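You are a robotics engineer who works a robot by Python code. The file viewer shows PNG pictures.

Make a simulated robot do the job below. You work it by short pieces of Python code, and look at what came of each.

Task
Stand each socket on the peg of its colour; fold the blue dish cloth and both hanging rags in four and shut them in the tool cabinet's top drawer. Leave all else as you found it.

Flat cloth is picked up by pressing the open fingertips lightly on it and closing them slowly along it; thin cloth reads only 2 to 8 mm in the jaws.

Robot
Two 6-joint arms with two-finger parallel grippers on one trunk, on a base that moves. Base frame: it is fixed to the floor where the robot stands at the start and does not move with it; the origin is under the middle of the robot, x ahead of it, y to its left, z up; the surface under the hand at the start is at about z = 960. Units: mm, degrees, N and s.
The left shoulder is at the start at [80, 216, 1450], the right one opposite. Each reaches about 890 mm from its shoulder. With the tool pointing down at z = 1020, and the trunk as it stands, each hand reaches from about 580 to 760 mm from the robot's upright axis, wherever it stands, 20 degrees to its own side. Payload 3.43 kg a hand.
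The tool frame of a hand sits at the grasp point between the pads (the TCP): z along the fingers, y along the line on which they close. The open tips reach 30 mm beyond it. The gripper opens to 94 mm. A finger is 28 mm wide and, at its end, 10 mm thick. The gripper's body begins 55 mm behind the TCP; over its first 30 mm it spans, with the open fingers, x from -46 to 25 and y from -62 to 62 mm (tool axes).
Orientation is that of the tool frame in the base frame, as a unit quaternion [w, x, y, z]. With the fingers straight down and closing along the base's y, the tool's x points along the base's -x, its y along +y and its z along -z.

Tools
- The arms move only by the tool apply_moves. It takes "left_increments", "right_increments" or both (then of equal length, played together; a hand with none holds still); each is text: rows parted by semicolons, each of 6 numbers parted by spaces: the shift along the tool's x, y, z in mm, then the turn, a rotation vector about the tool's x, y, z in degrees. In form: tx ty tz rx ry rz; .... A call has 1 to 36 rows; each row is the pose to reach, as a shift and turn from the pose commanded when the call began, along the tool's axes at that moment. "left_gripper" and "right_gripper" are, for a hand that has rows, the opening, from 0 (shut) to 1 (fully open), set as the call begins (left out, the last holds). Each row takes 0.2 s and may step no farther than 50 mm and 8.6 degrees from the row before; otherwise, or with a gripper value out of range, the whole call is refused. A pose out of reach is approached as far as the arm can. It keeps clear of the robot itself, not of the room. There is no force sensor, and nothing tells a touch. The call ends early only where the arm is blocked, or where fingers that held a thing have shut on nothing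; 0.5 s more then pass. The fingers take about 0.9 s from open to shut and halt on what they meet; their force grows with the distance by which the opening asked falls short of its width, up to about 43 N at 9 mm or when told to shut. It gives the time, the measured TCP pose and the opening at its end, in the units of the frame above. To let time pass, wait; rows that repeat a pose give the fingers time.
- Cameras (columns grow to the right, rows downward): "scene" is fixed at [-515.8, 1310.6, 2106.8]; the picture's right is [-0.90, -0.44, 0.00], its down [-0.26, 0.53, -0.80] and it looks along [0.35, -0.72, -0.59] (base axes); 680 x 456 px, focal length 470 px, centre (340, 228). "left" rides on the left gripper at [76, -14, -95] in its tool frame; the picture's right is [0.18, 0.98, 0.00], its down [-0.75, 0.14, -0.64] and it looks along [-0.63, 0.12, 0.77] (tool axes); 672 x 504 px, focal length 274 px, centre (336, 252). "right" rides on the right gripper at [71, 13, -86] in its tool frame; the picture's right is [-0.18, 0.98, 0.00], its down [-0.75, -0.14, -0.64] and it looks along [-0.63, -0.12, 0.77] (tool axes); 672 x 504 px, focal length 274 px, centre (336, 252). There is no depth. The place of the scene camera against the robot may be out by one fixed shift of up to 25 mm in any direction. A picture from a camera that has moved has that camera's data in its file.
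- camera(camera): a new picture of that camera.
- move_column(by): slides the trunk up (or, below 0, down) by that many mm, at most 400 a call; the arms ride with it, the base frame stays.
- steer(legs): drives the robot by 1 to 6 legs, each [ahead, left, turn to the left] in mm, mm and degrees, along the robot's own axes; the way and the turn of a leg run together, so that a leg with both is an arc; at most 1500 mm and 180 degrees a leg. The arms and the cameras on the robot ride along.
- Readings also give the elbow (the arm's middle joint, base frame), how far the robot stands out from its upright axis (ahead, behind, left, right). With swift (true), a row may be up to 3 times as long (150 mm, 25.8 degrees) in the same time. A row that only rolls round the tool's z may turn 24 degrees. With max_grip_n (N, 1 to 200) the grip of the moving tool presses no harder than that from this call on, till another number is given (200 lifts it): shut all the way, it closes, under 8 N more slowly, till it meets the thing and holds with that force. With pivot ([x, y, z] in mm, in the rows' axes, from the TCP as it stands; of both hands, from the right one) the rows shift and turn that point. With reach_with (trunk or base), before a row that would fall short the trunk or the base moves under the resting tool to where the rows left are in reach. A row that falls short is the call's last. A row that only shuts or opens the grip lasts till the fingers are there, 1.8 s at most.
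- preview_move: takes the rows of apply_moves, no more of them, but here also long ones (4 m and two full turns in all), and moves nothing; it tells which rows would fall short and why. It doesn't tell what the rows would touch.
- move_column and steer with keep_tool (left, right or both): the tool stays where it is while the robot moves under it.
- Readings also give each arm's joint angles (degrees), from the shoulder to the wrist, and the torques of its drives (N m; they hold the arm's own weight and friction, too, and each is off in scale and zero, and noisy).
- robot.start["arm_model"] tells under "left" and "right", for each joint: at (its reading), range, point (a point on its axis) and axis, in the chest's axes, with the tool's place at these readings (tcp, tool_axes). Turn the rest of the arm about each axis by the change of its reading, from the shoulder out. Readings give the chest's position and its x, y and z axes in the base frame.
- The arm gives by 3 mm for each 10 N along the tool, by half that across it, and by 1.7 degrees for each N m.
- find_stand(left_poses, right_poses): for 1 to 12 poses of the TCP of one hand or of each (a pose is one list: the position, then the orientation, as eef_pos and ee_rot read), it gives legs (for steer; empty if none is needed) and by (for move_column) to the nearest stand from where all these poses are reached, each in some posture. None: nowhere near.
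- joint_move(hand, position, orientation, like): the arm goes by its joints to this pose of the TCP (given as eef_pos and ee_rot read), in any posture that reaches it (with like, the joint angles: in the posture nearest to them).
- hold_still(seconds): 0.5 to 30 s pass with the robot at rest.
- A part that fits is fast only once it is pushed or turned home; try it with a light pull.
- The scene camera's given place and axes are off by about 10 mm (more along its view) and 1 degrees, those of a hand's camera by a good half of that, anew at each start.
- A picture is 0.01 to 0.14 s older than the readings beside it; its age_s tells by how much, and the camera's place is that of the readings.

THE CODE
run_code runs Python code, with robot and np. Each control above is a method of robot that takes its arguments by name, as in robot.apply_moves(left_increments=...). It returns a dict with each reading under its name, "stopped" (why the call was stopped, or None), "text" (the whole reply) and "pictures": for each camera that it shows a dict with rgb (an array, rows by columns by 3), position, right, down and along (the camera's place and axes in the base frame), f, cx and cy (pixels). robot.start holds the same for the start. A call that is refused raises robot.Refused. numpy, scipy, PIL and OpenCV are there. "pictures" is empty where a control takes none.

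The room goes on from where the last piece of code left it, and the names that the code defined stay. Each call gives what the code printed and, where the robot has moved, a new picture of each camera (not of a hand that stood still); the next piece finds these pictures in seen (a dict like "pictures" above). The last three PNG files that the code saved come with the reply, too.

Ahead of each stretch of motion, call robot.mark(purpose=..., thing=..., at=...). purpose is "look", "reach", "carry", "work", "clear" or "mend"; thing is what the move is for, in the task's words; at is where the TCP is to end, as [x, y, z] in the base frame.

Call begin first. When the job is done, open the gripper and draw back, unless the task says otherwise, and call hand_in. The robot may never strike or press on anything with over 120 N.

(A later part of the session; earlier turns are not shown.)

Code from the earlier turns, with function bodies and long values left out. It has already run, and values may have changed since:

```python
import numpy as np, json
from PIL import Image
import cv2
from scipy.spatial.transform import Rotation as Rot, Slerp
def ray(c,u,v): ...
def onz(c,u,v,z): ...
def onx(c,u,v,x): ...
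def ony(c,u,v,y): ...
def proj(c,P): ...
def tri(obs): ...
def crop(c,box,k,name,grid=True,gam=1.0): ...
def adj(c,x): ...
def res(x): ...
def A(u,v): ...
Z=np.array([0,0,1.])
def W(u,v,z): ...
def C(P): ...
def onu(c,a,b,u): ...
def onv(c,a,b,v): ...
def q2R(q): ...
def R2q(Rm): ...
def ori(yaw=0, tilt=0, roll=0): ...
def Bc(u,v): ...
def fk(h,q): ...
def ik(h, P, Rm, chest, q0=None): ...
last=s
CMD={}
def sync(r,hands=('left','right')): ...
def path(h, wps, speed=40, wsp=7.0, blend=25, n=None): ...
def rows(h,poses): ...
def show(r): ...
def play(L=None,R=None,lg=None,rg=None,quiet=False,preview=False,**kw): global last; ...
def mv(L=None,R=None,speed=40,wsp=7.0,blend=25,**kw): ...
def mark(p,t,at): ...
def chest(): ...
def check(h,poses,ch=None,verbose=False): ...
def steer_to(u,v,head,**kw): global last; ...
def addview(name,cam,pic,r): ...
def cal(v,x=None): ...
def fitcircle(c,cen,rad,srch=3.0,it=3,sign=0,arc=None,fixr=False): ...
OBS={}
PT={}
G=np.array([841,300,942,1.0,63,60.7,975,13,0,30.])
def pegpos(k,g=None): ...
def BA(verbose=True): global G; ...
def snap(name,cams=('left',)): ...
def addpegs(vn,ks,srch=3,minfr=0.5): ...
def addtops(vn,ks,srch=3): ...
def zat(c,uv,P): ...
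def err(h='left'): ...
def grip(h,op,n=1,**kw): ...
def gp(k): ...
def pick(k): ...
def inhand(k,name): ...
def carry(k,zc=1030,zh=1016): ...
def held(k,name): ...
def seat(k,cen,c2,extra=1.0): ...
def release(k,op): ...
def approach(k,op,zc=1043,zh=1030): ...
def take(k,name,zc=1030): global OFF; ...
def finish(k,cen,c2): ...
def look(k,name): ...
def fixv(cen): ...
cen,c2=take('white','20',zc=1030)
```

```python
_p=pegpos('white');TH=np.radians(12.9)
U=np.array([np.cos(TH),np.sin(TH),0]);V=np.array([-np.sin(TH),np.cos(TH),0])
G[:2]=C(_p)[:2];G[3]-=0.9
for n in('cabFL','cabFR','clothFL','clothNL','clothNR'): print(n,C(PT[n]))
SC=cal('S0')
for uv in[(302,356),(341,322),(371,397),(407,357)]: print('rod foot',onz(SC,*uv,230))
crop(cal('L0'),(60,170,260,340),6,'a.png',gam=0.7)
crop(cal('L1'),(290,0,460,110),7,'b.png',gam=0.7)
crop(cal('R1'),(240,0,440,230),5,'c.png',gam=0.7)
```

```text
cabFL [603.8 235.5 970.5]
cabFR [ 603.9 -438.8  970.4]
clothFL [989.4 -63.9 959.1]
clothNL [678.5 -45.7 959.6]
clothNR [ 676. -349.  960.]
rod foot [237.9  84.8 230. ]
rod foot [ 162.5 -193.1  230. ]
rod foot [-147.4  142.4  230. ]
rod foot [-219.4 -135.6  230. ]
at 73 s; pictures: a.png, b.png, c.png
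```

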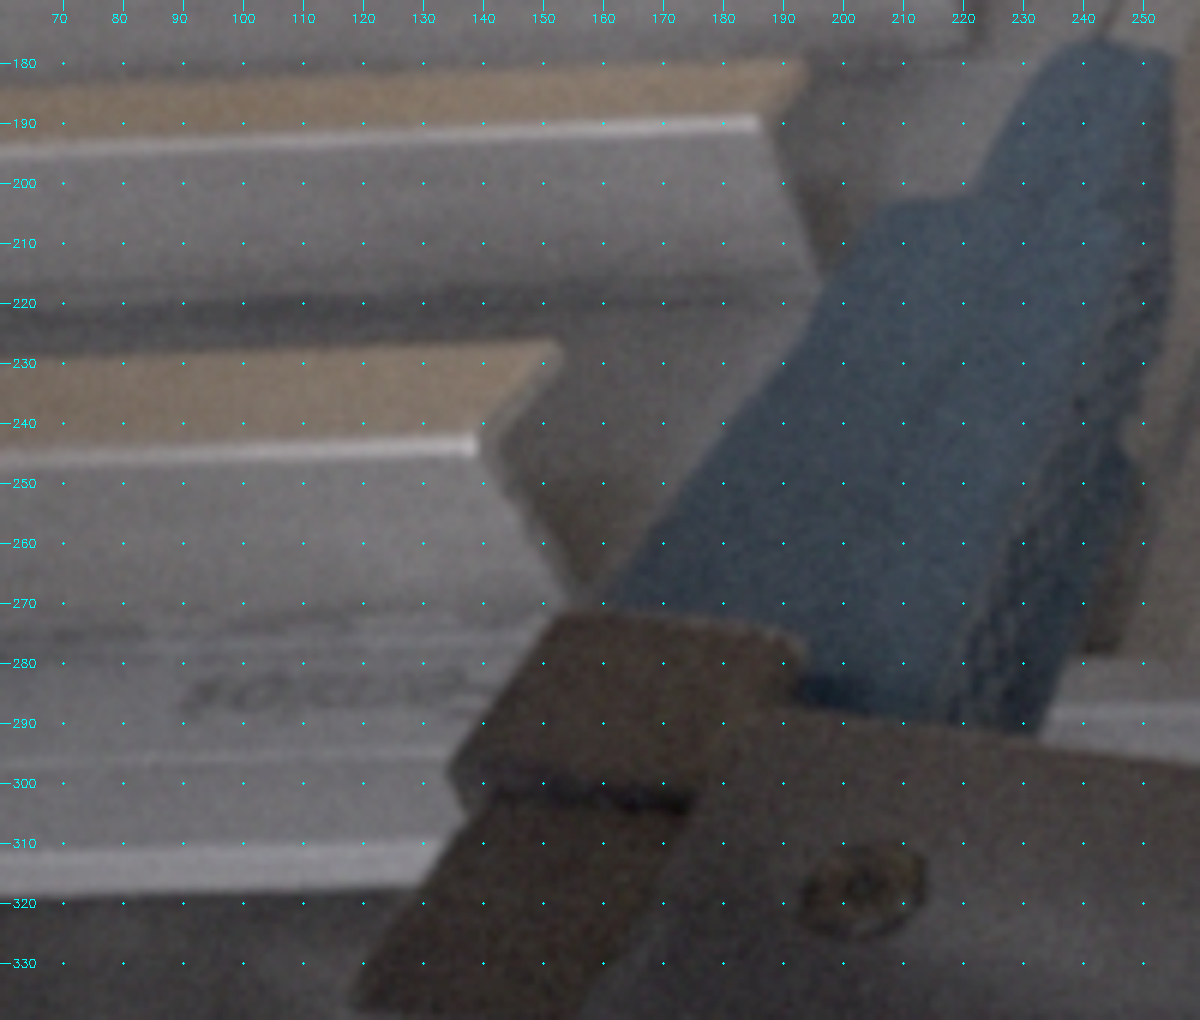

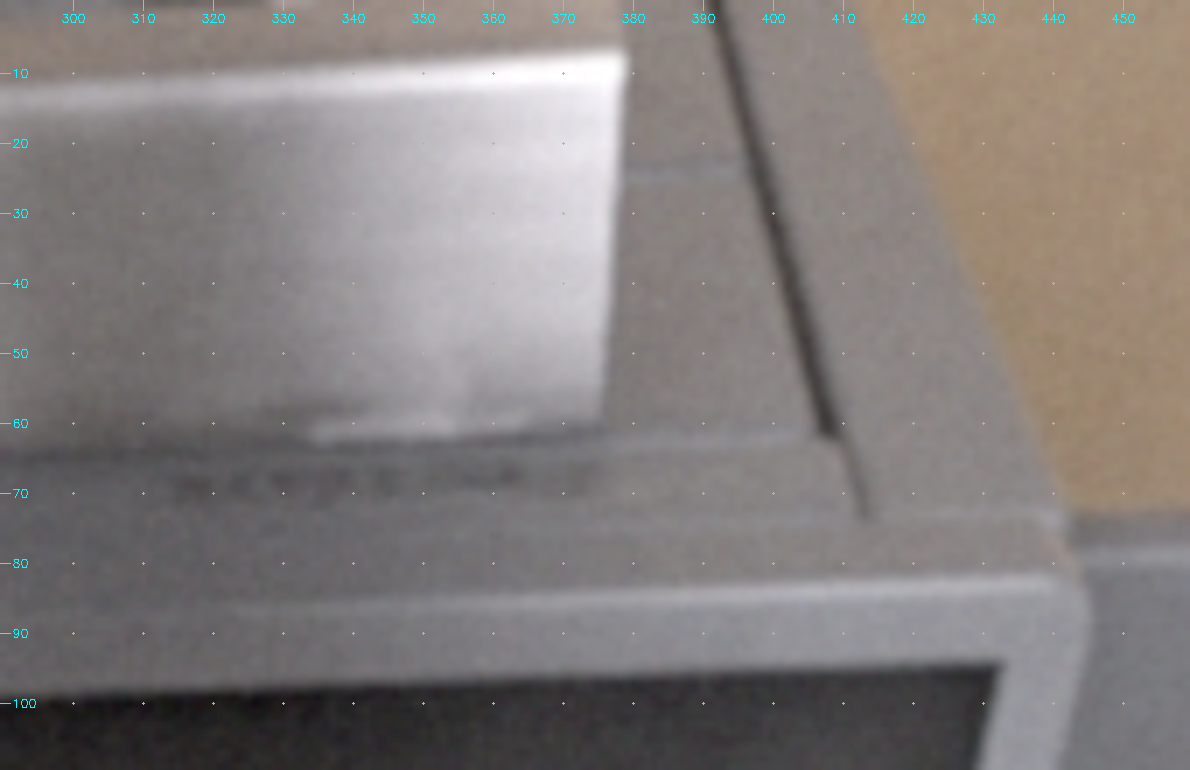

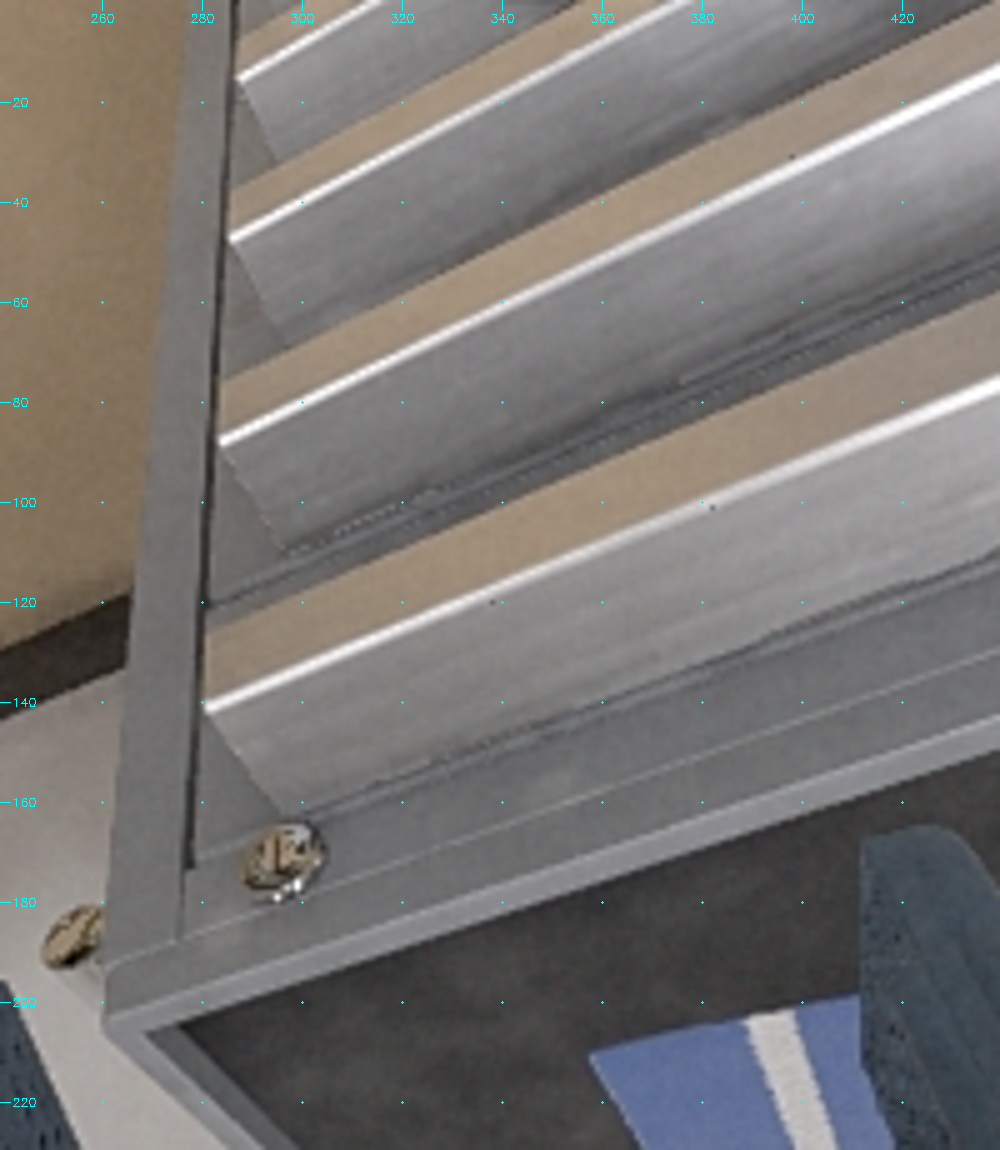

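```python
def T(*obs):
    P,e=tri([(cal(v),a,b) for v,a,b in obs]);return C(P),np.round(np.ravel(e),1)
print('pull front L',T(('L0',139.3,243.5),('L1',379,8)))
print('pull root L',T(('L0',155,270),('L1',375,60)))
print('pull front R',T(('R1',280.3,141),('R0',107,171)))
print('lip bottom',C(onu(cal('L0'),153.5,226.3,565)),C(onu(cal('R1'),280.5,124,565)))
for nm,uv in dict(drtop=(408,62),drbot=(397,23),frame=(413,73.5)).items(): print(nm,C(onu(cal('L1'),*uv,604)))
for nm,uv in dict(drtop=(277.5,173),drbot=(280,122),root=(297,163),root2=(296,110),lock=(296,171)).items(): print(nm,C(onu(cal('R1'),*uv,604)))
print('side thing',C(onu(cal('R1'),254,187,660)))
def ortho(vn,z,box=(590,1090,-450,250),k=1.6,name=None,gam=0.7,grid=50):
    c=cal(vn) if not(isinstance(vn,dict) and 'cam' not in vn) else vn
    u0,u1,v0,v1=box;uu=np.arange(u1,u0,-1/k);vv=np.arange(v1,v0,-1/k)
    P=uu[:,None,None]*U+vv[None,:,None]*V+z*Z;q=proj(c,P).astype(np.float32)
    q[((P-c['position'])@c['along'])<1]=-10
    a=cv2.remap(c['rgb'],q[...,0],q[...,1],cv2.INTER_CUBIC);a=np.ascontiguousarray((255*(a/255.)**gam).astype(np.uint8))
    for u in range(int(np.ceil(u0/grid))*grid,int(u1),grid):
        Y=int((u1-u)*k);cv2.putText(a,str(u),(2,Y+4),0,0.4,(0,255,255),1)
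        for v in range(int(np.ceil(v0/grid))*grid,int(v1),grid): cv2.drawMarker(a,(int((v1-v)*k),Y),(0,255,255),cv2.MARKER_CROSS,5)
    for v in range(int(np.ceil(v0/grid))*grid,int(v1),grid): cv2.putText(a,str(v),(int((v1-v)*k)-14,12),0,0.4,(0,255,255),1)
    if name: Image.fromarray(a).save(name)
    return a
ortho('S1',961,name='a.png');ortho('R2',961,name='b.png');ortho('R1',961,name='c.png');
```

```text
pull front L (array([570.1, 188.3, 925.4]), array([ 0.1,  0.2, -0.1, -0.2]))
pull root L (array([601.8, 187.1, 925. ]), array([ 0.9,  1.1, -0.6, -1.6]))
pull front R (array([ 571.4, -396.3,  924.4]), array([-0.1,  0.4,  0.1, -0.3]))
lip bottom [565.  193.6 908.1] [ 565.  -392.6  906.4]
drtop [604.  214.1 928.8]
drbot [604.  213.6 833.6]
frame [604.  215.5 950.1]
drtop [ 604.  -420.4  930.1]
drbot [ 604.  -421.4  838.6]
root [ 604.  -394.5  925.7]
root2 [ 604.  -397.3  828.1]
lock [ 604.  -395.7  937.6]
side thing [ 660.  -501.5  874.9]
at 73 s; pictures: a.png, b.png, c.png
```

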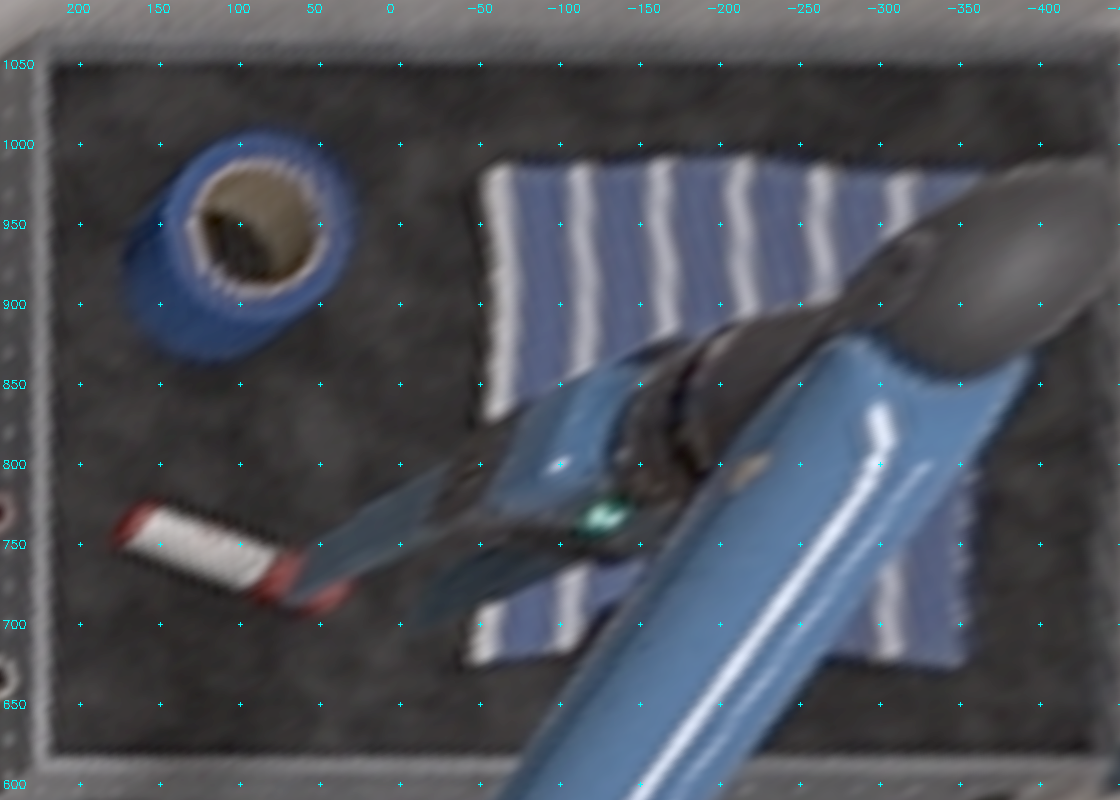

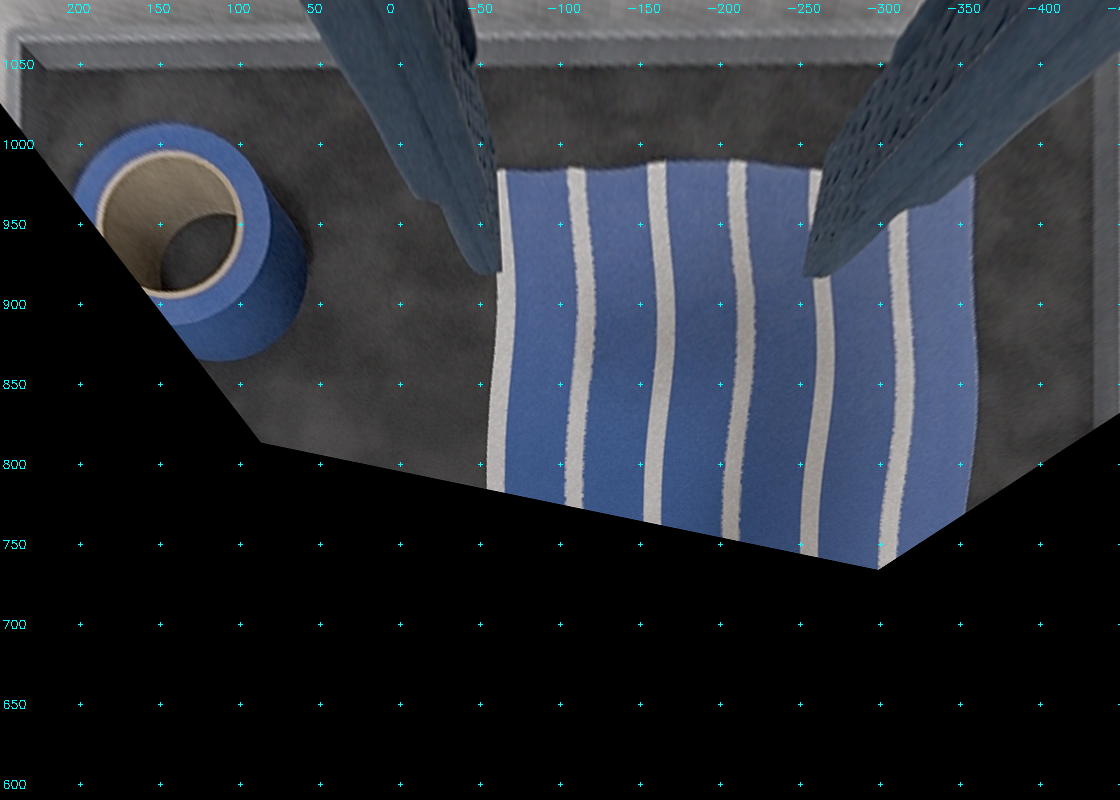

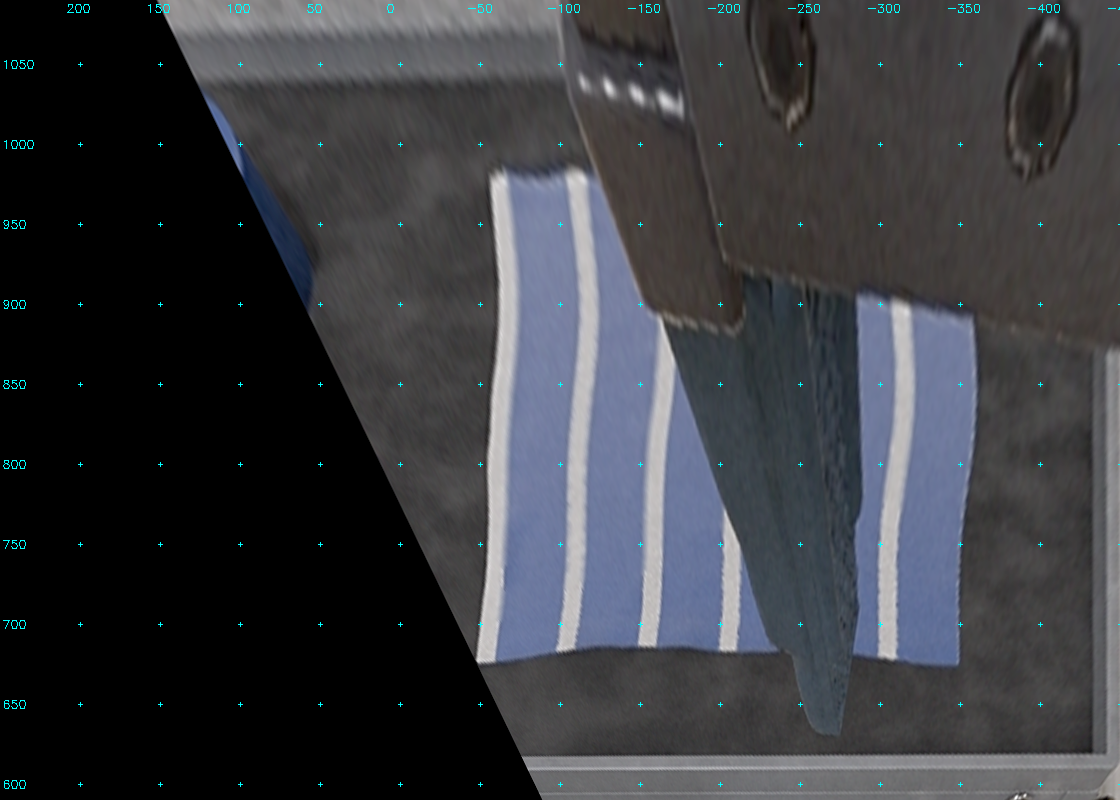

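```python
print('lip bottom',C(onu(cal('L0'),153.5,226.3,570.5)),C(onu(cal('R1'),280.5,124,571)))
print('bench foot',C(onz(SC,316,296,0)),C(onz(cal('R0'),176,35,0)),'bench front',[C(onz(SC,*uv,800)) for uv in[(315,205),(500,228),(672,255)]])
def oh(h,az=0,tilt=0,roll=0):
    # closing direction at azimuth az, camera on the outer side, roll>0: fingers lean towards the other hand
    sg=-1 if h=='left' else 1
    return (Rot.from_euler('z',np.degrees(TH)+az,degrees=True)*Rot.from_euler('y',-tilt,degrees=True)*Rot.from_euler('x',sg*roll,degrees=True)*Rot.from_euler('z',sg*90,degrees=True)).as_matrix()@np.diag([-1.,1,-1])
def pair(u,v,z,az,half,tilt=0,roll=0,rollR=None):
    # u,v,z: middle between the two finger-tip centres
    a=np.radians(az);lat=-np.sin(a)*U+np.cos(a)*V;out={}
    for h,sg in(('left',1),('right',-1)):
        Rm=oh(h,az,tilt,roll if (h=='left' or rollR is None) else rollR);out[h]=(W(u,v,z)+sg*half*lat-30*Rm[:,2],Rm)
    return out
def segd(a,b,c,d):
    t=np.linspace(0,1,15)[:,None];P=a+(b-a)*t;Q=c+(d-c)*t;return np.linalg.norm(P[:,None]-Q[None],axis=2).min()
def test(nm,pr,ub,vb,zc=1449.5,head=0,Q={}):
    ch=(W(ub,vb,zc),np.degrees(TH)+head);o={};txt=nm
    for h in pr:
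        q0=np.array([0,30,0,80,0,-90,(-90)],float)
        best=None
        for j7 in(-90,90):
            q0[6]=j7;r=ik(h,*pr[h],ch,q0)
            if best is None or r[1]<best[1]: best=r
            if best[1]<.5: break
        o[h]=best;txt+=' | %s e%.0f q%s'%(h[0],best[1],np.round(best[0][[0,1,3,4,5,6]]).astype(int).tolist())
    Rc=Rot.from_euler('z',ch[1],degrees=True).as_matrix()
    rods=[(ch[0]*[1,1,0]+Rc@[238,85,230],ch[0]*[1,1,0]+Rc@[60,90,1300]),(ch[0]*[1,1,0]+Rc@[200,-170,230],ch[0]*[1,1,0]+Rc@[60,-90,1300])]
    sg={h:[(o[h][2][3],o[h][2][5]),(o[h][2][5],pr[h][0]-85*pr[h][1][:,2])] for h in o}
    if len(o)==2: txt+=' | arms %.0f'%min(segd(*a,*b) for a in sg['left'] for b in sg['right'])
    txt+=' rods %.0f'%min(segd(*a,*b) for h in sg for a in sg[h] for b in rods)+' wrists '+str([np.round(C(o[h][2][5])).astype(int).tolist() for h in o])
    print(txt)
for u in(500,566,450,346): test('pull%d'%u,{'left':(W(u,50,913),oh('left',0,90))},20,-180)
for ub,vb,zc in((160,-190,1449.5),):
    test('pinch1',pair(833,-208,958,0,135,0,0),ub,vb,zc)
    test('lift1',pair(833,-208,1110,0,135,25,0),ub,vb,zc)
    for sg in(1,-1):
        th=30*sg;n=np.array([np.cos(np.radians(th)),-np.sin(np.radians(th))]);c0=np.array([772,-205])
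        test('laystart%d'%sg,pair(*(c0+90*n),1095,-th,135,30,0),ub,vb,zc)
        test('layend',pair(*(c0-55*n),970,-th,135,35,0),ub,vb,zc)
        az=(90-30)*sg;rl=(20,0) if sg>0 else (0,20)
        test('pinch2',pair(*c0,958,az,60,0,*rl),ub,vb,zc)
        test('lift2',pair(*c0,1100,az*.5,60,25,15),ub,vb,zc)
    test('rim',pair(640,-250,1100,0,60,35,15),ub,vb,zc)
    for vs in(-280,-110):
        test('drawer0',pair(570,vs,985,0,60,20,15),ub,vb,zc)
        test('drawer1',pair(450,vs,860,0,60,15,15),ub,vb,zc)
    test('tan',pair(995,-240,1290,0,103,45,0),ub,vb,zc)
```

```text
lip bottom [570.5 186.8 899.8] [ 571.  -396.9  896.7]
bench foot [ 354.1 -593.5    0. ] [ 362.1 -630.1    0. ] bench front [array([ 300.7, -428.5,  800. ]), array([-573.8, -454.6,  800. ]), array([-1291.1,  -434.3,   800. ])]
pull500 | l e0 q[4, -17, 79, -9, 28, -82] rods 131 wrists [[295, 50, 913]]
pull566 | l e0 q[3, -7, 71, -7, 26, -84] rods 127 wrists [[361, 50, 913]]
pull450 | l e0 q[6, -24, 84, -11, 30, -80] rods 130 wrists [[245, 50, 913]]
pull346 | l e0 q[19, -36, 89, -30, 42, -67] rods 132 wrists [[141, 50, 913]]
pinch1 | l e0 q[-9, 45, 47, 0, -92, -81] | r e0 q[-6, 44, 49, 0, -93, -84] | arms 270 rods 294 wrists [[833, -73, 1193], [833, -343, 1193]]
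lift1 | l e0 q[-11, 33, 94, -5, -102, -81] | r e0 q[-7, 32, 95, -3, -102, -84] | arms 270 rods 232 wrists [[734, -73, 1323], [734, -343, 1323]]
laystart1 | l e0 q[-10, 44, 69, 10, -84, -109] | r e0 q[-12, 24, 104, -20, -104, -57] | arms 255 rods 189 wrists [[816, -74, 1299], [681, -308, 1299]]
layend | l e0 q[-2, 14, 93, 16, -76, -117] | r e0 q[-31, 0, 110, -30, -91, -35] | arms 240 rods 91 wrists [[675, 7, 1163], [540, -227, 1162]]
pinch2 | l e0 q[-21, 15, 94, 3, -89, -8] | r e0 q[-16, 47, 43, 0, -90, -134] | arms 148 rods 135 wrists [[650, -135, 1179], [824, -235, 1193]]
lift2 | l e0 q[-24, 21, 111, -11, -104, -44] | r e0 q[-5, 32, 91, 25, -105, -108] | arms 180 rods 153 wrists [[629, -148, 1306], [749, -358, 1306]]
laystart-1 | l e0 q[-16, 25, 103, -22, -104, -54] | r e0 q[-7, 43, 70, 11, -85, -111] | arms 250 rods 187 wrists [[681, -102, 1299], [816, -336, 1299]]
layend | l e0 q[-35, 3, 107, -31, -93, -32] | r e0 q[1, 14, 93, 18, -77, -121] | arms 232 rods 97 wrists [[540, -183, 1163], [675, -417, 1163]]
pinch2 | l e0 q[-19, 50, 37, 0, -87, -131] | r e0 q[-18, 13, 97, 4, -90, -12] | arms 155 rods 131 wrists [[824, -175, 1193], [650, -275, 1179]]
lift2 | l e0 q[-9, 33, 90, 24, -103, -105] | r e0 q[-20, 19, 113, -9, -104, -47] | arms 180 rods 153 wrists [[749, -52, 1306], [629, -262, 1306]]
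rim | l e0 q[-30, 3, 131, -3, -97, -66] | r e0 q[-7, -2, 138, 11, -99, -82] | arms 180 rods 105 wrists [[510, -129, 1286], [510, -371, 1286]]
drawer0 | l e0 q[-36, -4, 121, 1, -92, -56] | r e0 q[-1, -13, 130, 15, -96, -87] | arms 180 rods 100 wrists [[492, -159, 1198], [492, -401, 1198]]
drawer1 | l e0 q[-51, -19, 113, -2, -73, -41] | r e0 q[-2, -33, 121, 15, -74, -93] | arms 180 rods 68 wrists [[391, -159, 1079], [391, -401, 1079]]
drawer0 | l e0 q[-3, -13, 130, 14, -96, -85] | r e0 q[-35, -5, 122, 1, -93, -58] | arms 180 rods 91 wrists [[492, 11, 1198], [492, -231, 1198]]
drawer1 | l e0 q[-6, -33, 121, 14, -73, -89] | r e0 q[-49, -20, 113, -1, -73, -43] | arms 180 rods 66 wrists [[391, 11, 1079], [391, -231, 1079]]
tan | l e0 q[-15, 60, 66, -11, -82, -77] | r e0 q[-6, 57, 73, -4, -85, -85] | arms 206 rods 338 wrists [[829, -137, 1456], [829, -343, 1456]]
at 73 s; pictures: none, as the robot has not moved
```

```python
crop(cal('S2'),(220,130,500,440),4,'a.png',gam=0.7)
crop(cal('S0'),(280,130,500,440),4,'b.png',gam=0.7)
crop(cal('R0'),(0,0,220,170),5,'c.png',gam=0.7)
for uv in[(352,311),(340,313),(365,314)]: print(onz(SC,*uv,220),onz(SC,*uv,180))
```

```text
[ 146.9 -297.1  220. ] [ 161.3 -331.4  180. ]
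[ 198.3 -255.5  220. ] [ 213.8 -288.9  180. ]
[  76.  -308.6  220. ] [  88.9 -343.1  180. ]
at 73 s; pictures: a.png, b.png, c.png
```

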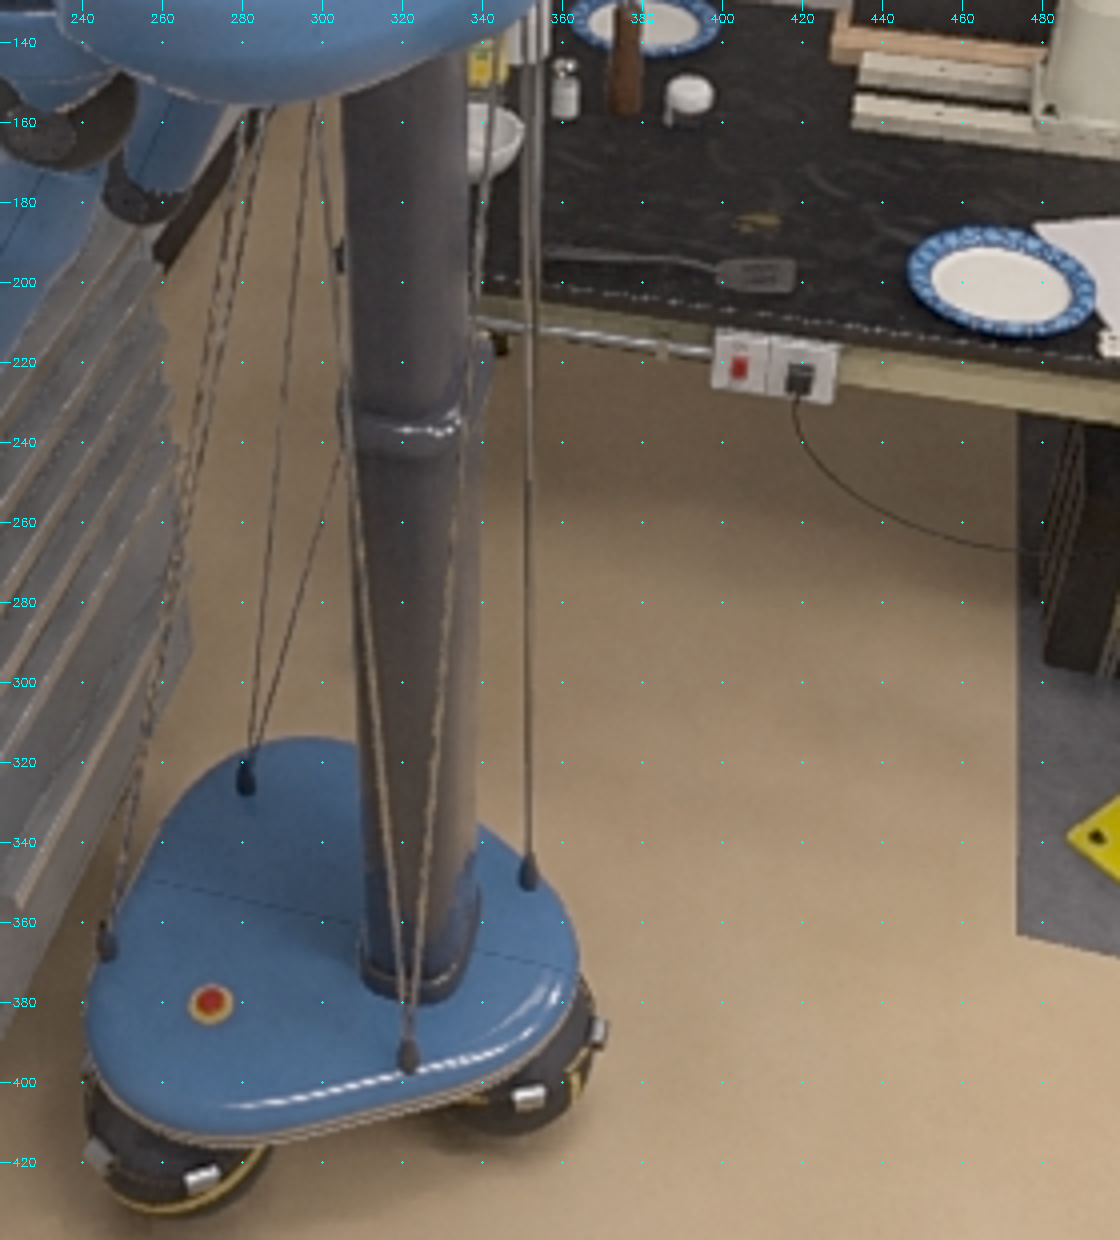

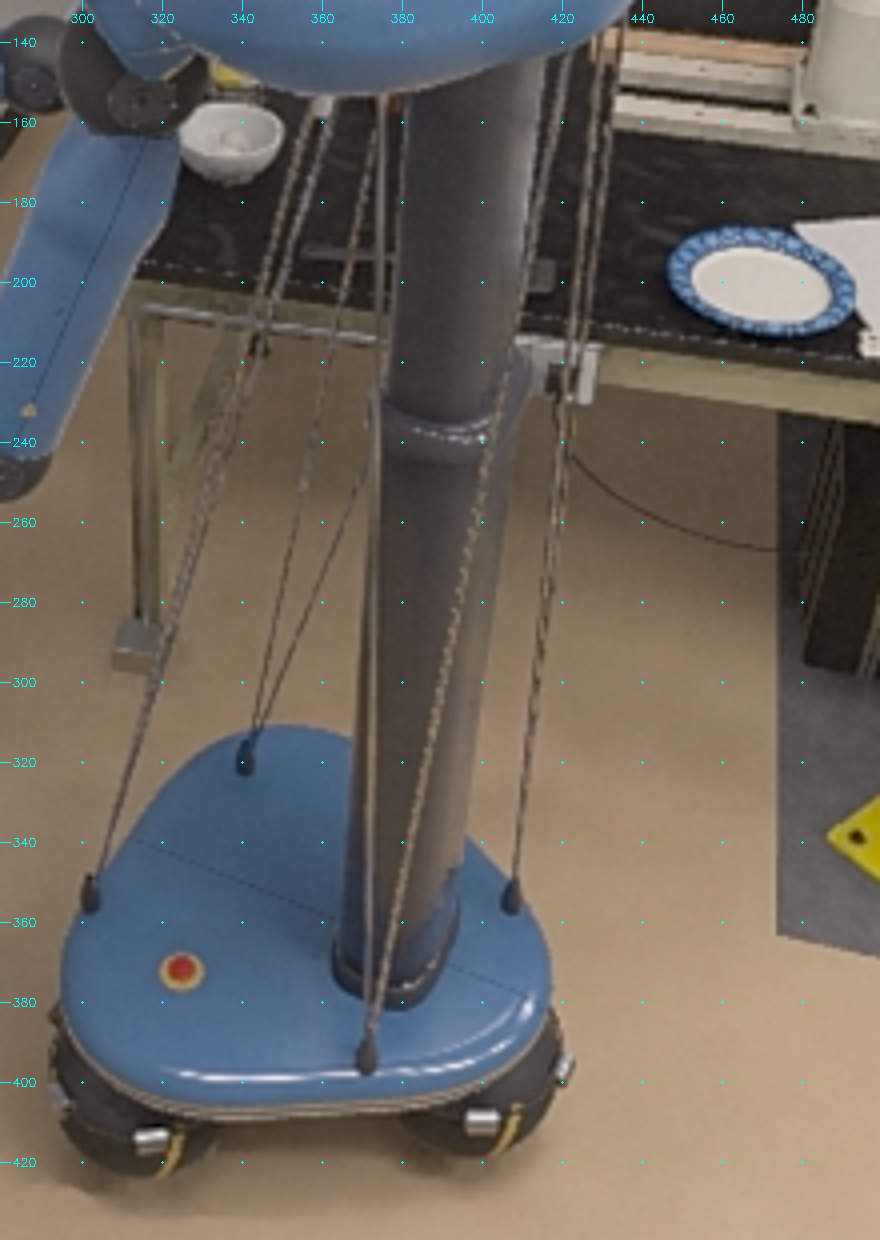

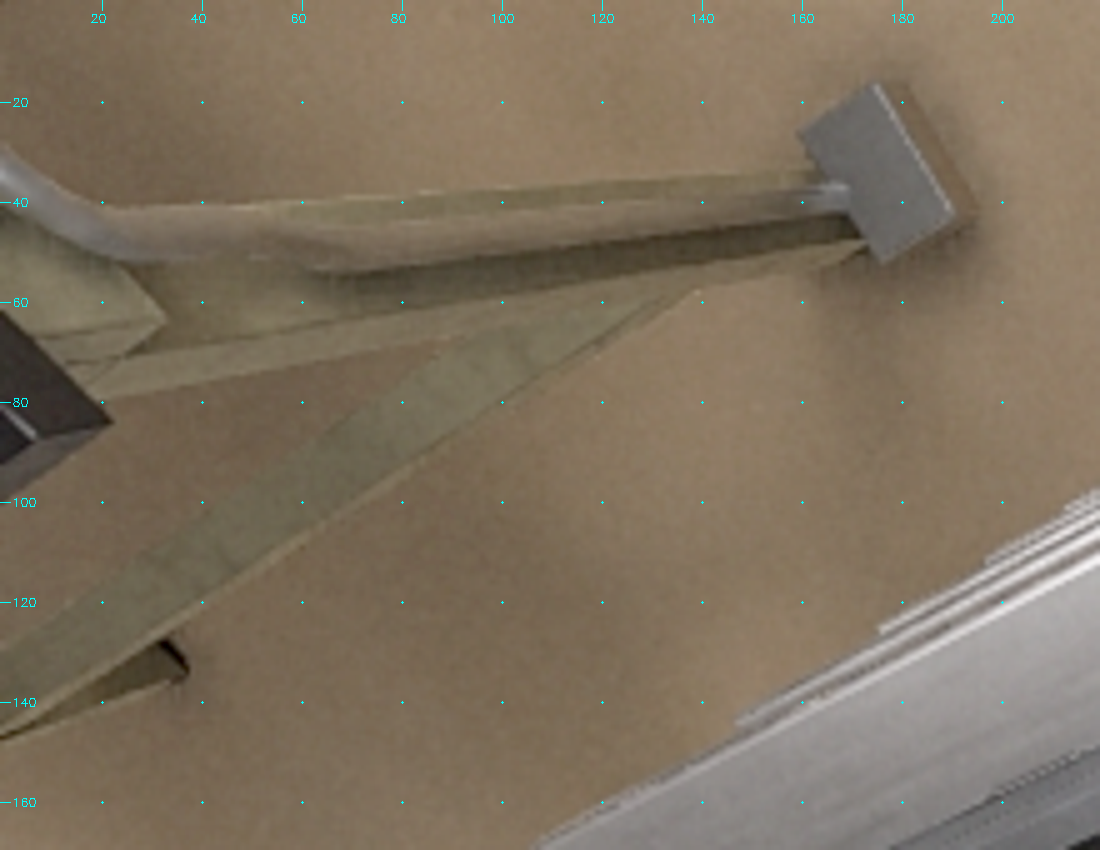

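```python
cb=C(last['chest position']);print(cb,last['robot x, y, heading'])
p0=CMD['left'][0]
pp=path('left',[(np.r_[p0[:2],1050],None),(W(cb[0]+490,cb[1]+228,1075),oh('left',-1.1,50))],speed=[25,40],wsp=8,blend=15)
if check('left',pp)<1.5:
    mark('clear','white socket',pp[-1][0]);play(pp)
    snap('21')
    mark('reach','top drawer',W(510,50,1075))
    r=steer_to(20,-178,12.9);print(r['stands out'])
```

```text
[ 246.8   75.6 1449.5] [223.2, 128.7, 11.8]
left n 15 worst 0.0 min [  -2.1  -13.3    0.    97.6   -8.4 -104.2  -94.7] max [  5.   18.8   0.  131.6   4.1 -68.5  -0.5]
l uvz [ 735.7  303.1 1076. ] err [-1.1 -0.5  1. ] [-0.2 -0.2 -0.1] open 41.5 q [4.9, -13.4, 0.0, 131.9, 4.2, -68.5, -94.6]
r uvz [ 811.5 -135.9 1095.4] err [-1.  -0.4  0.4] [-0.  -0.1  0. ] open 94.1 q [-2.1, 17.3, 0.0, 111.8, -0.9, -107.1, 1.7]
t 75.9 stopped None chest [ 246.1   75.6 1449.5] 11.8
l uvz [ 508.6   60.2 1075.1] err [0. 0. 0.] [0. 0. 0.] open 41.5 q [4.9, -13.3, 0.0, 131.8, 4.1, -68.5, -94.4]
r uvz [ 592.6 -377.2 1094.8] err [0. 0. 0.] [0. 0. 0.] open 94.1 q [-2.1, 17.3, 0.0, 111.8, -0.9, -107.1, 1.7]
t 78.8 stopped None chest [  23.8 -176.7 1449.5] 13.0
[600.0, 380.0, 360.0, 380.0]
at 79 s; pictures: scene, right, left
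```

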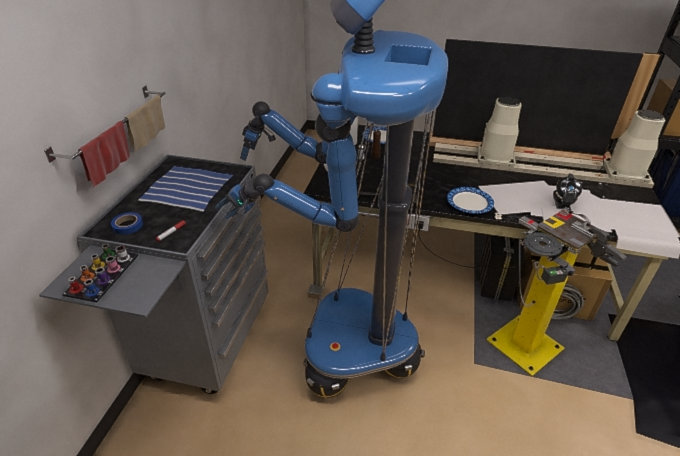

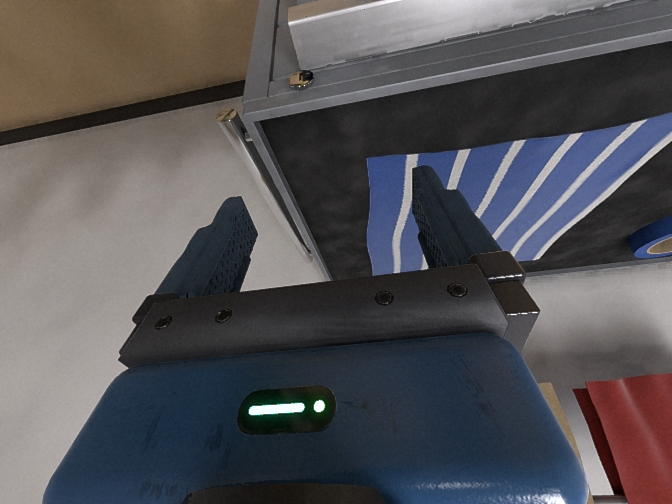

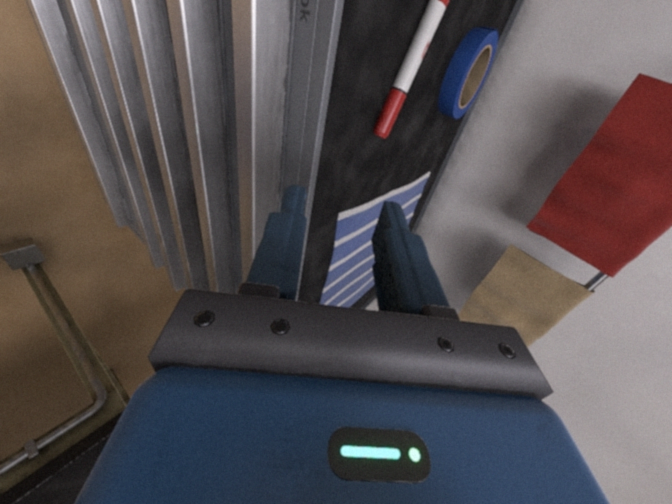

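```python
snap('22',('left','right','scene'))
pp=path('left',[(W(500,52,945),oh('left',0,90)),(W(522,50,912),None)],speed=[40,25],wsp=8,blend=25)
if check('left',pp)<1.5:
    mark('reach','top drawer',W(565,50,912));play(pp,lg=56)
snap('23');c=cal('L23')
a=np.ascontiguousarray(np.array(Image.fromarray((255*(c['rgb']/255.)**.7).astype(np.uint8)).resize((1344,1008),Image.BICUBIC)))
for (u,z),col in(((570.5,925),(0,255,0)),((570.5,899),(255,0,0)),((603,925),(0,255,255)),((604,970.5),(255,255,0))):
    for v in range(-100,190,10):
        q=proj(c,W(u,v,z))*2+.5;cv2.circle(a,(int(q[0]),int(q[1])),2,col,-1)
Image.fromarray(a).save('a.png')
```

```text
left n 7 worst 33.1 min [   1.6  -23.7    0.    77.1   -8.6  -51.1 -172. ] max [  4.8 -14.1   0.  127.3  81.8  27.1 -82.1]
at 79 s; pictures: a.png
```

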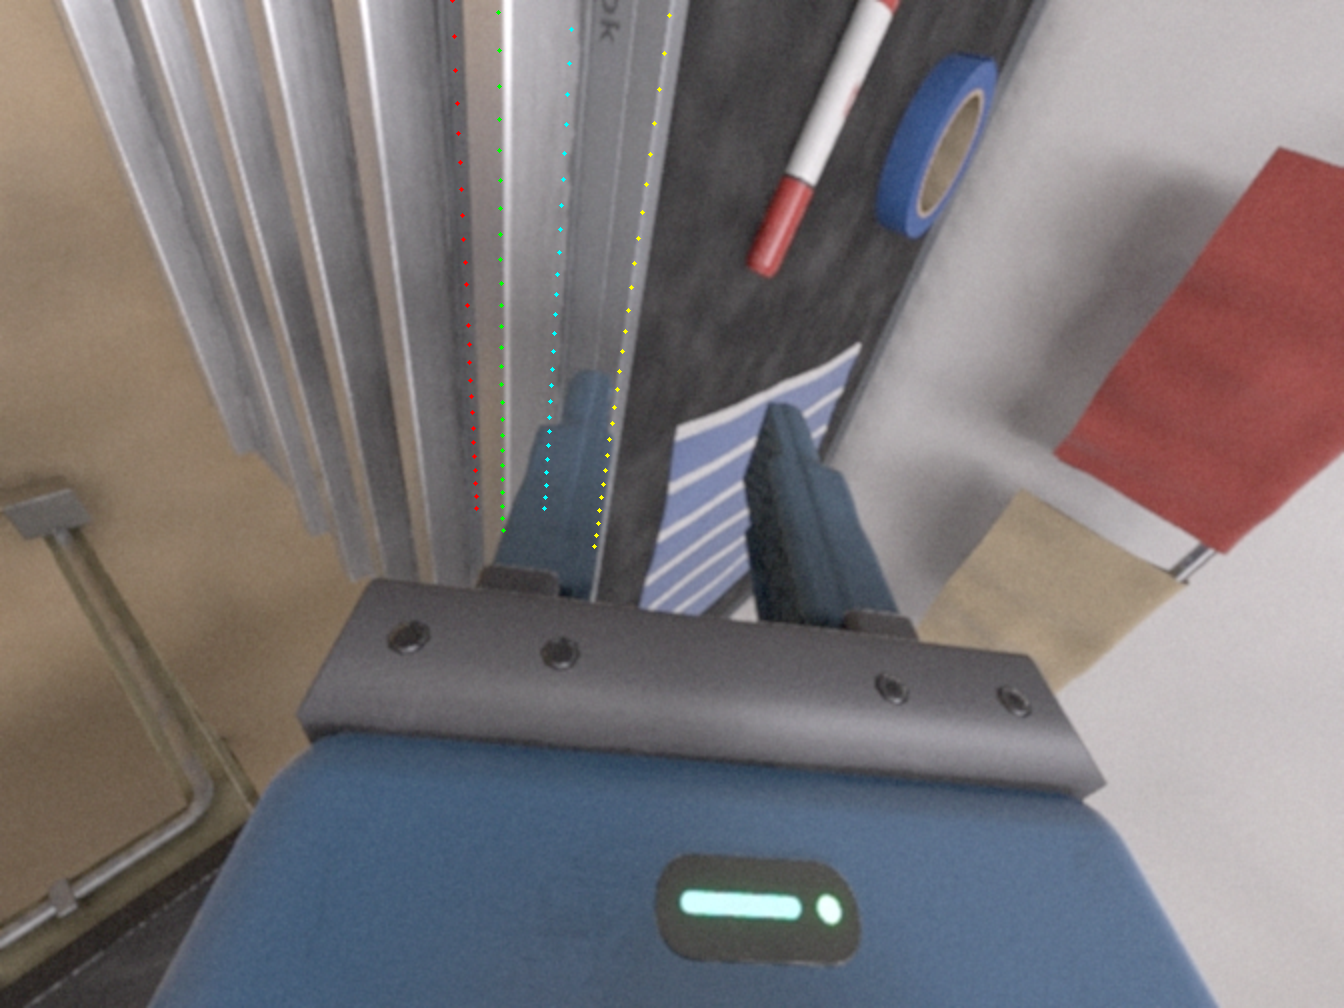

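```python
cb=C(last['chest position']);hd=chest()[1]-12.9;print(cb,hd)
def vpl(u): return cb[1]+215.5+(u-cb[0])*np.tan(np.radians(hd))
pp=path('left',[(W(505,vpl(505),1020),oh('left',hd,66)),(W(505,vpl(505),940),oh('left',hd,90)),(W(522,vpl(522),912),None)],speed=[35,35,25],wsp=8,blend=20)
w=check('left',pp,verbose=True)
r=play(pp,preview=True)
```

```text
[  23.8 -176.7 1449.5] 0.06197794762749176
[ 507.    50.8 1050.2] [  2.8 -18.7   0.  127.3   3.1 -51.4 -93.3] 0.0 elbow [  22.2   34.8 1094.6] wrist [ 334.5   50.6 1161. ]
[ 505.5   42.2 1025. ] [  0.7 -22.1   0.  121.1   1.2 -34.6 -91.3] 0.0 elbow [   1.1   37.5 1100. ] wrist [ 320.5   42.  1113.4]
[ 505.    39.4 1001. ] [ -0.  -23.5   0.  113.4  -0.  -18.3 -89.9] 0.0 elbow [  -7.2   38.9 1102.5] wrist [ 310.4   39.1 1065.5]
[505.   39.4 977. ] [ -0.  -23.    0.  104.2  -0.5  -2.3 -89.5] 0.0 elbow [  -4.3   38.9 1101.7] wrist [ 303.9   39.1 1016.6]
[505.1  39.4 953.1] [ -0.  -20.9   0.   93.4   0.1  13.6 -90.1] 0.0 elbow [   8.8   38.9 1097.9] wrist [300.6  39.1 967.2]
[510.6  39.4 931.3] [ -0.  -17.5   0.   83.8   0.1  23.7 -90. ] 0.0 elbow [  29.7   38.9 1092.9] wrist [305.6  39.1 931.4]
[522.   39.4 912. ] [ -0.  -14.1   0.   77.1   0.   27.  -90. ] 0.0 elbow [  50.8   38.9 1089.2] wrist [317.   39.1 912.1]
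left n 7 worst 0.0 min [ -0.  -23.5   0.   77.1  -0.5 -51.4 -93.3] max [  2.8 -14.1   0.  127.3   3.1  27.  -89.5]
every row is in reach
at 79 s; pictures: scene
```

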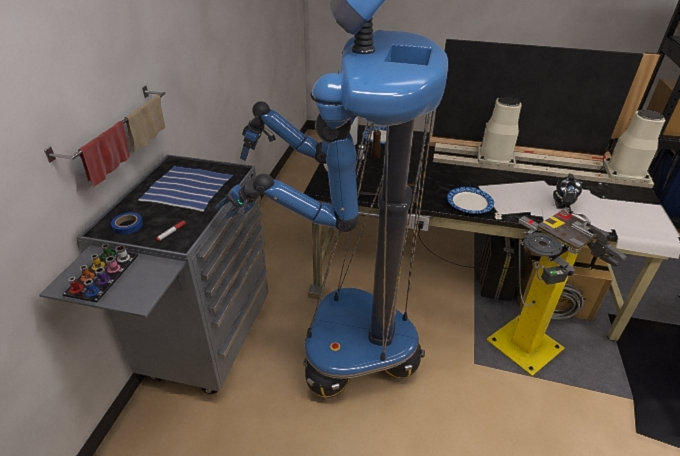

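```python
mark('reach','top drawer',W(565,vpl(565),912));play(pp,lg=56)
snap('23');c=cal('L23')
def overlay(c,lines,name='a.png',k=2,gam=.7):
    a=np.ascontiguousarray(np.array(Image.fromarray((255*(c['rgb']/255.)**gam).astype(np.uint8)).resize((c['rgb'].shape[1]*k,c['rgb'].shape[0]*k),Image.BICUBIC)))
    cols=[(0,255,0),(255,0,0),(0,255,255),(255,255,0),(255,0,255)]
    for i,L in enumerate(lines):
        for P in L:
            if (P-c['position'])@c['along']<5: continue
            q=(proj(c,P)+.5)*k;cv2.circle(a,(int(q[0]),int(q[1])),2,cols[i%5],-1)
    Image.fromarray(a).save(name)
overlay(c,[[W(u,v,z) for v in range(-100,190,10)] for u,z in((570.5,925),(570.5,899),(603,925),(604,970.5))])
```

```text
l uvz [520.7  37.5 912.9] err [-1.3 -1.9  0.9] [-0.  -0.1  0. ] open 56.4 q [-0.1, -14.1, 0.0, 77.3, 0.3, 26.9, -90.3]
r uvz [ 591.  -378.8 1095.3] err [-1.6 -1.6  0.5] [ 0.1 -0.   0. ] open 94.1 q [-2.1, 17.2, 0.0, 111.8, -0.9, -107.1, 1.7]
t 80.8 stopped None chest [  21.6 -178.4 1449.5] 13.0
at 81 s; pictures: scene, left, a.png
```

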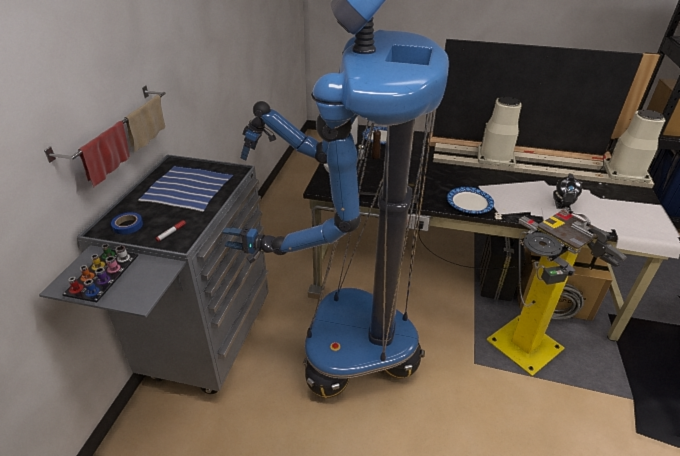

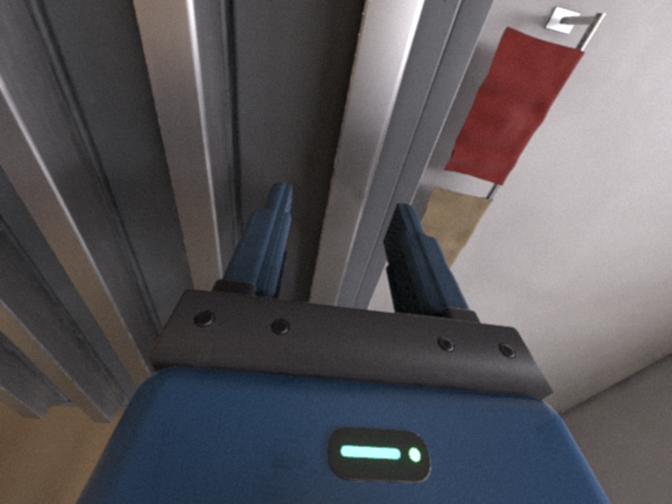

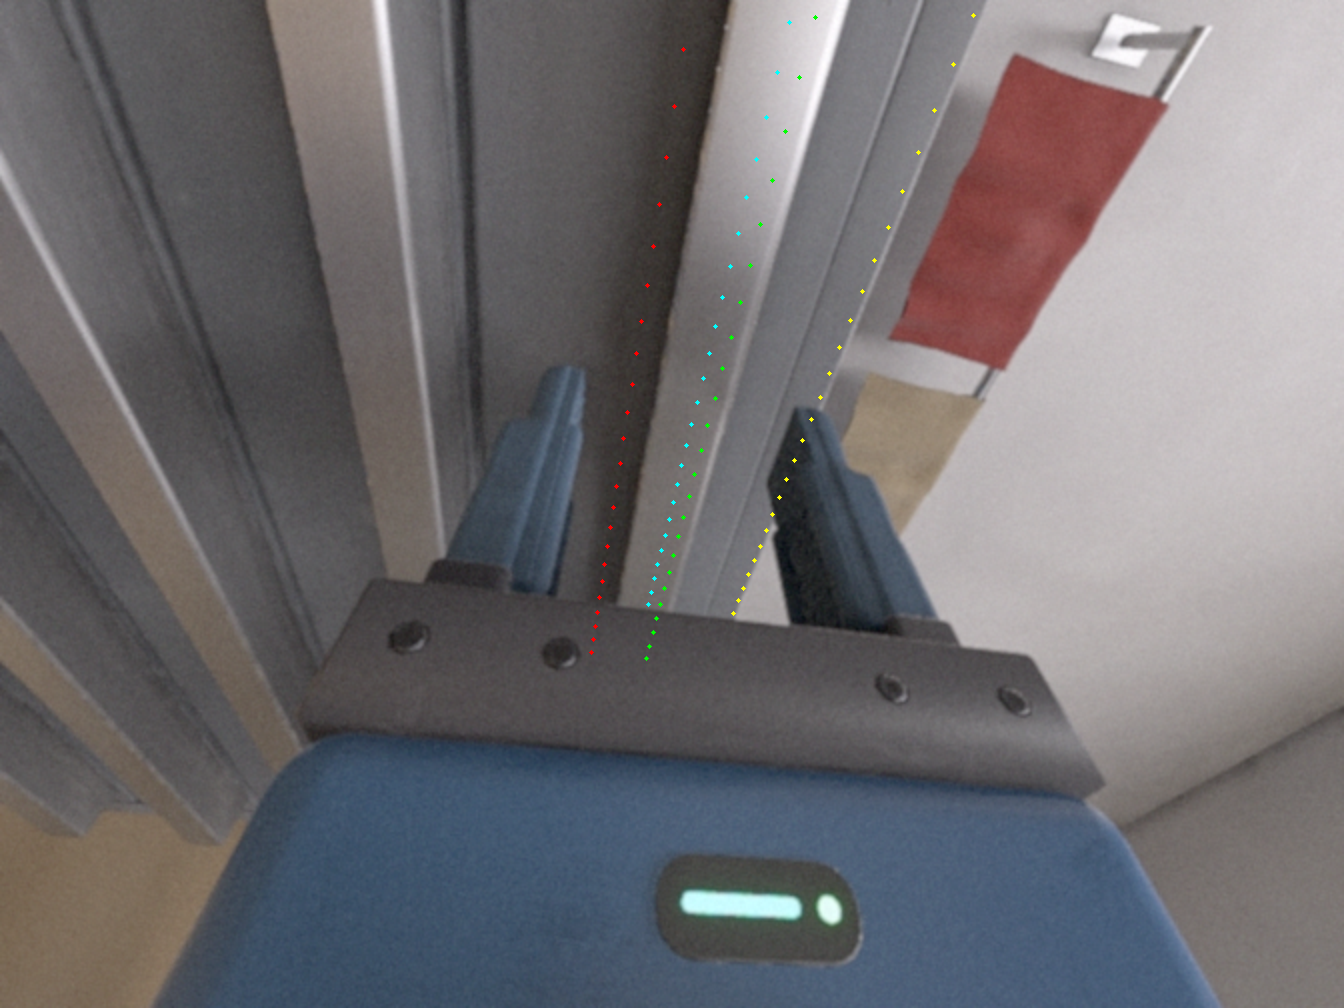

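```python
def lineuz(*obs):
    A_=[];b=[]
    for vn,a,bb in obs:
        c=cal(vn);d=C(ray(c,a,bb));p=C(c['position']);n=np.array([d[2],-d[0]]);n/=np.linalg.norm(n);A_.append(n);b.append(n@p[[0,2]])
    x=np.linalg.lstsq(np.array(A_),np.array(b),rcond=None)[0];return x,np.array(A_)@x-b
print('corner',lineuz(('L23',393,100),('L22',253,100)))
print('lipbot',lineuz(('L23',346.5,100),('L22',233.5,100)))
print('2nd corner',lineuz(('L23',200,100),('L22',188,100)))
print('rim',lineuz(('L23',456,100),('L22',326,100)))
for nm,(a,b) in dict(rBL=((507,27.5),(640,74)),rBR=((444.5,169.5),(527,226)),rTR=((502.5,184.5),(613,276)),tBL=((434,187),(509.5,245)),tTL=((491,200),(594,291))).items(): print(nm,T(('L23',*a),('L22',*b)))
print('bar',T(('L23',494,191),('L22',598,280)))
```

```text
corner (array([569.9, 929.7]), array([0., 0.]))
lipbot (array([567.7, 907. ]), array([0., 0.]))
2nd corner (array([564. , 838.8]), array([0., 0.]))
rim (array([604.1, 974.8]), array([0., 0.]))
rBL (array([ 970.8,  164.7, 1162.8]), array([ 0.3, -0.7, -0.6,  0.9]))
rBR (array([ 973. ,  -68.1, 1167.2]), array([ 0.3, -1.4, -1. ,  1.5]))
rTR (array([ 974.8,  -80.3, 1309.4]), array([ 0.1, -0.3, -0.2,  0.3]))
tBL (array([ 975.3, -113.2, 1163.4]), array([ 0.1, -0.4, -0.2,  0.4]))
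tTL (array([ 983.8, -122.9, 1311.4]), array([ 0.2, -0.7, -0.6,  0.8]))
bar (array([ 976.5,  -98.4, 1300.6]), array([ 0.1, -0.4, -0.3,  0.5]))
at 81 s; pictures: none, as the robot has not moved
```

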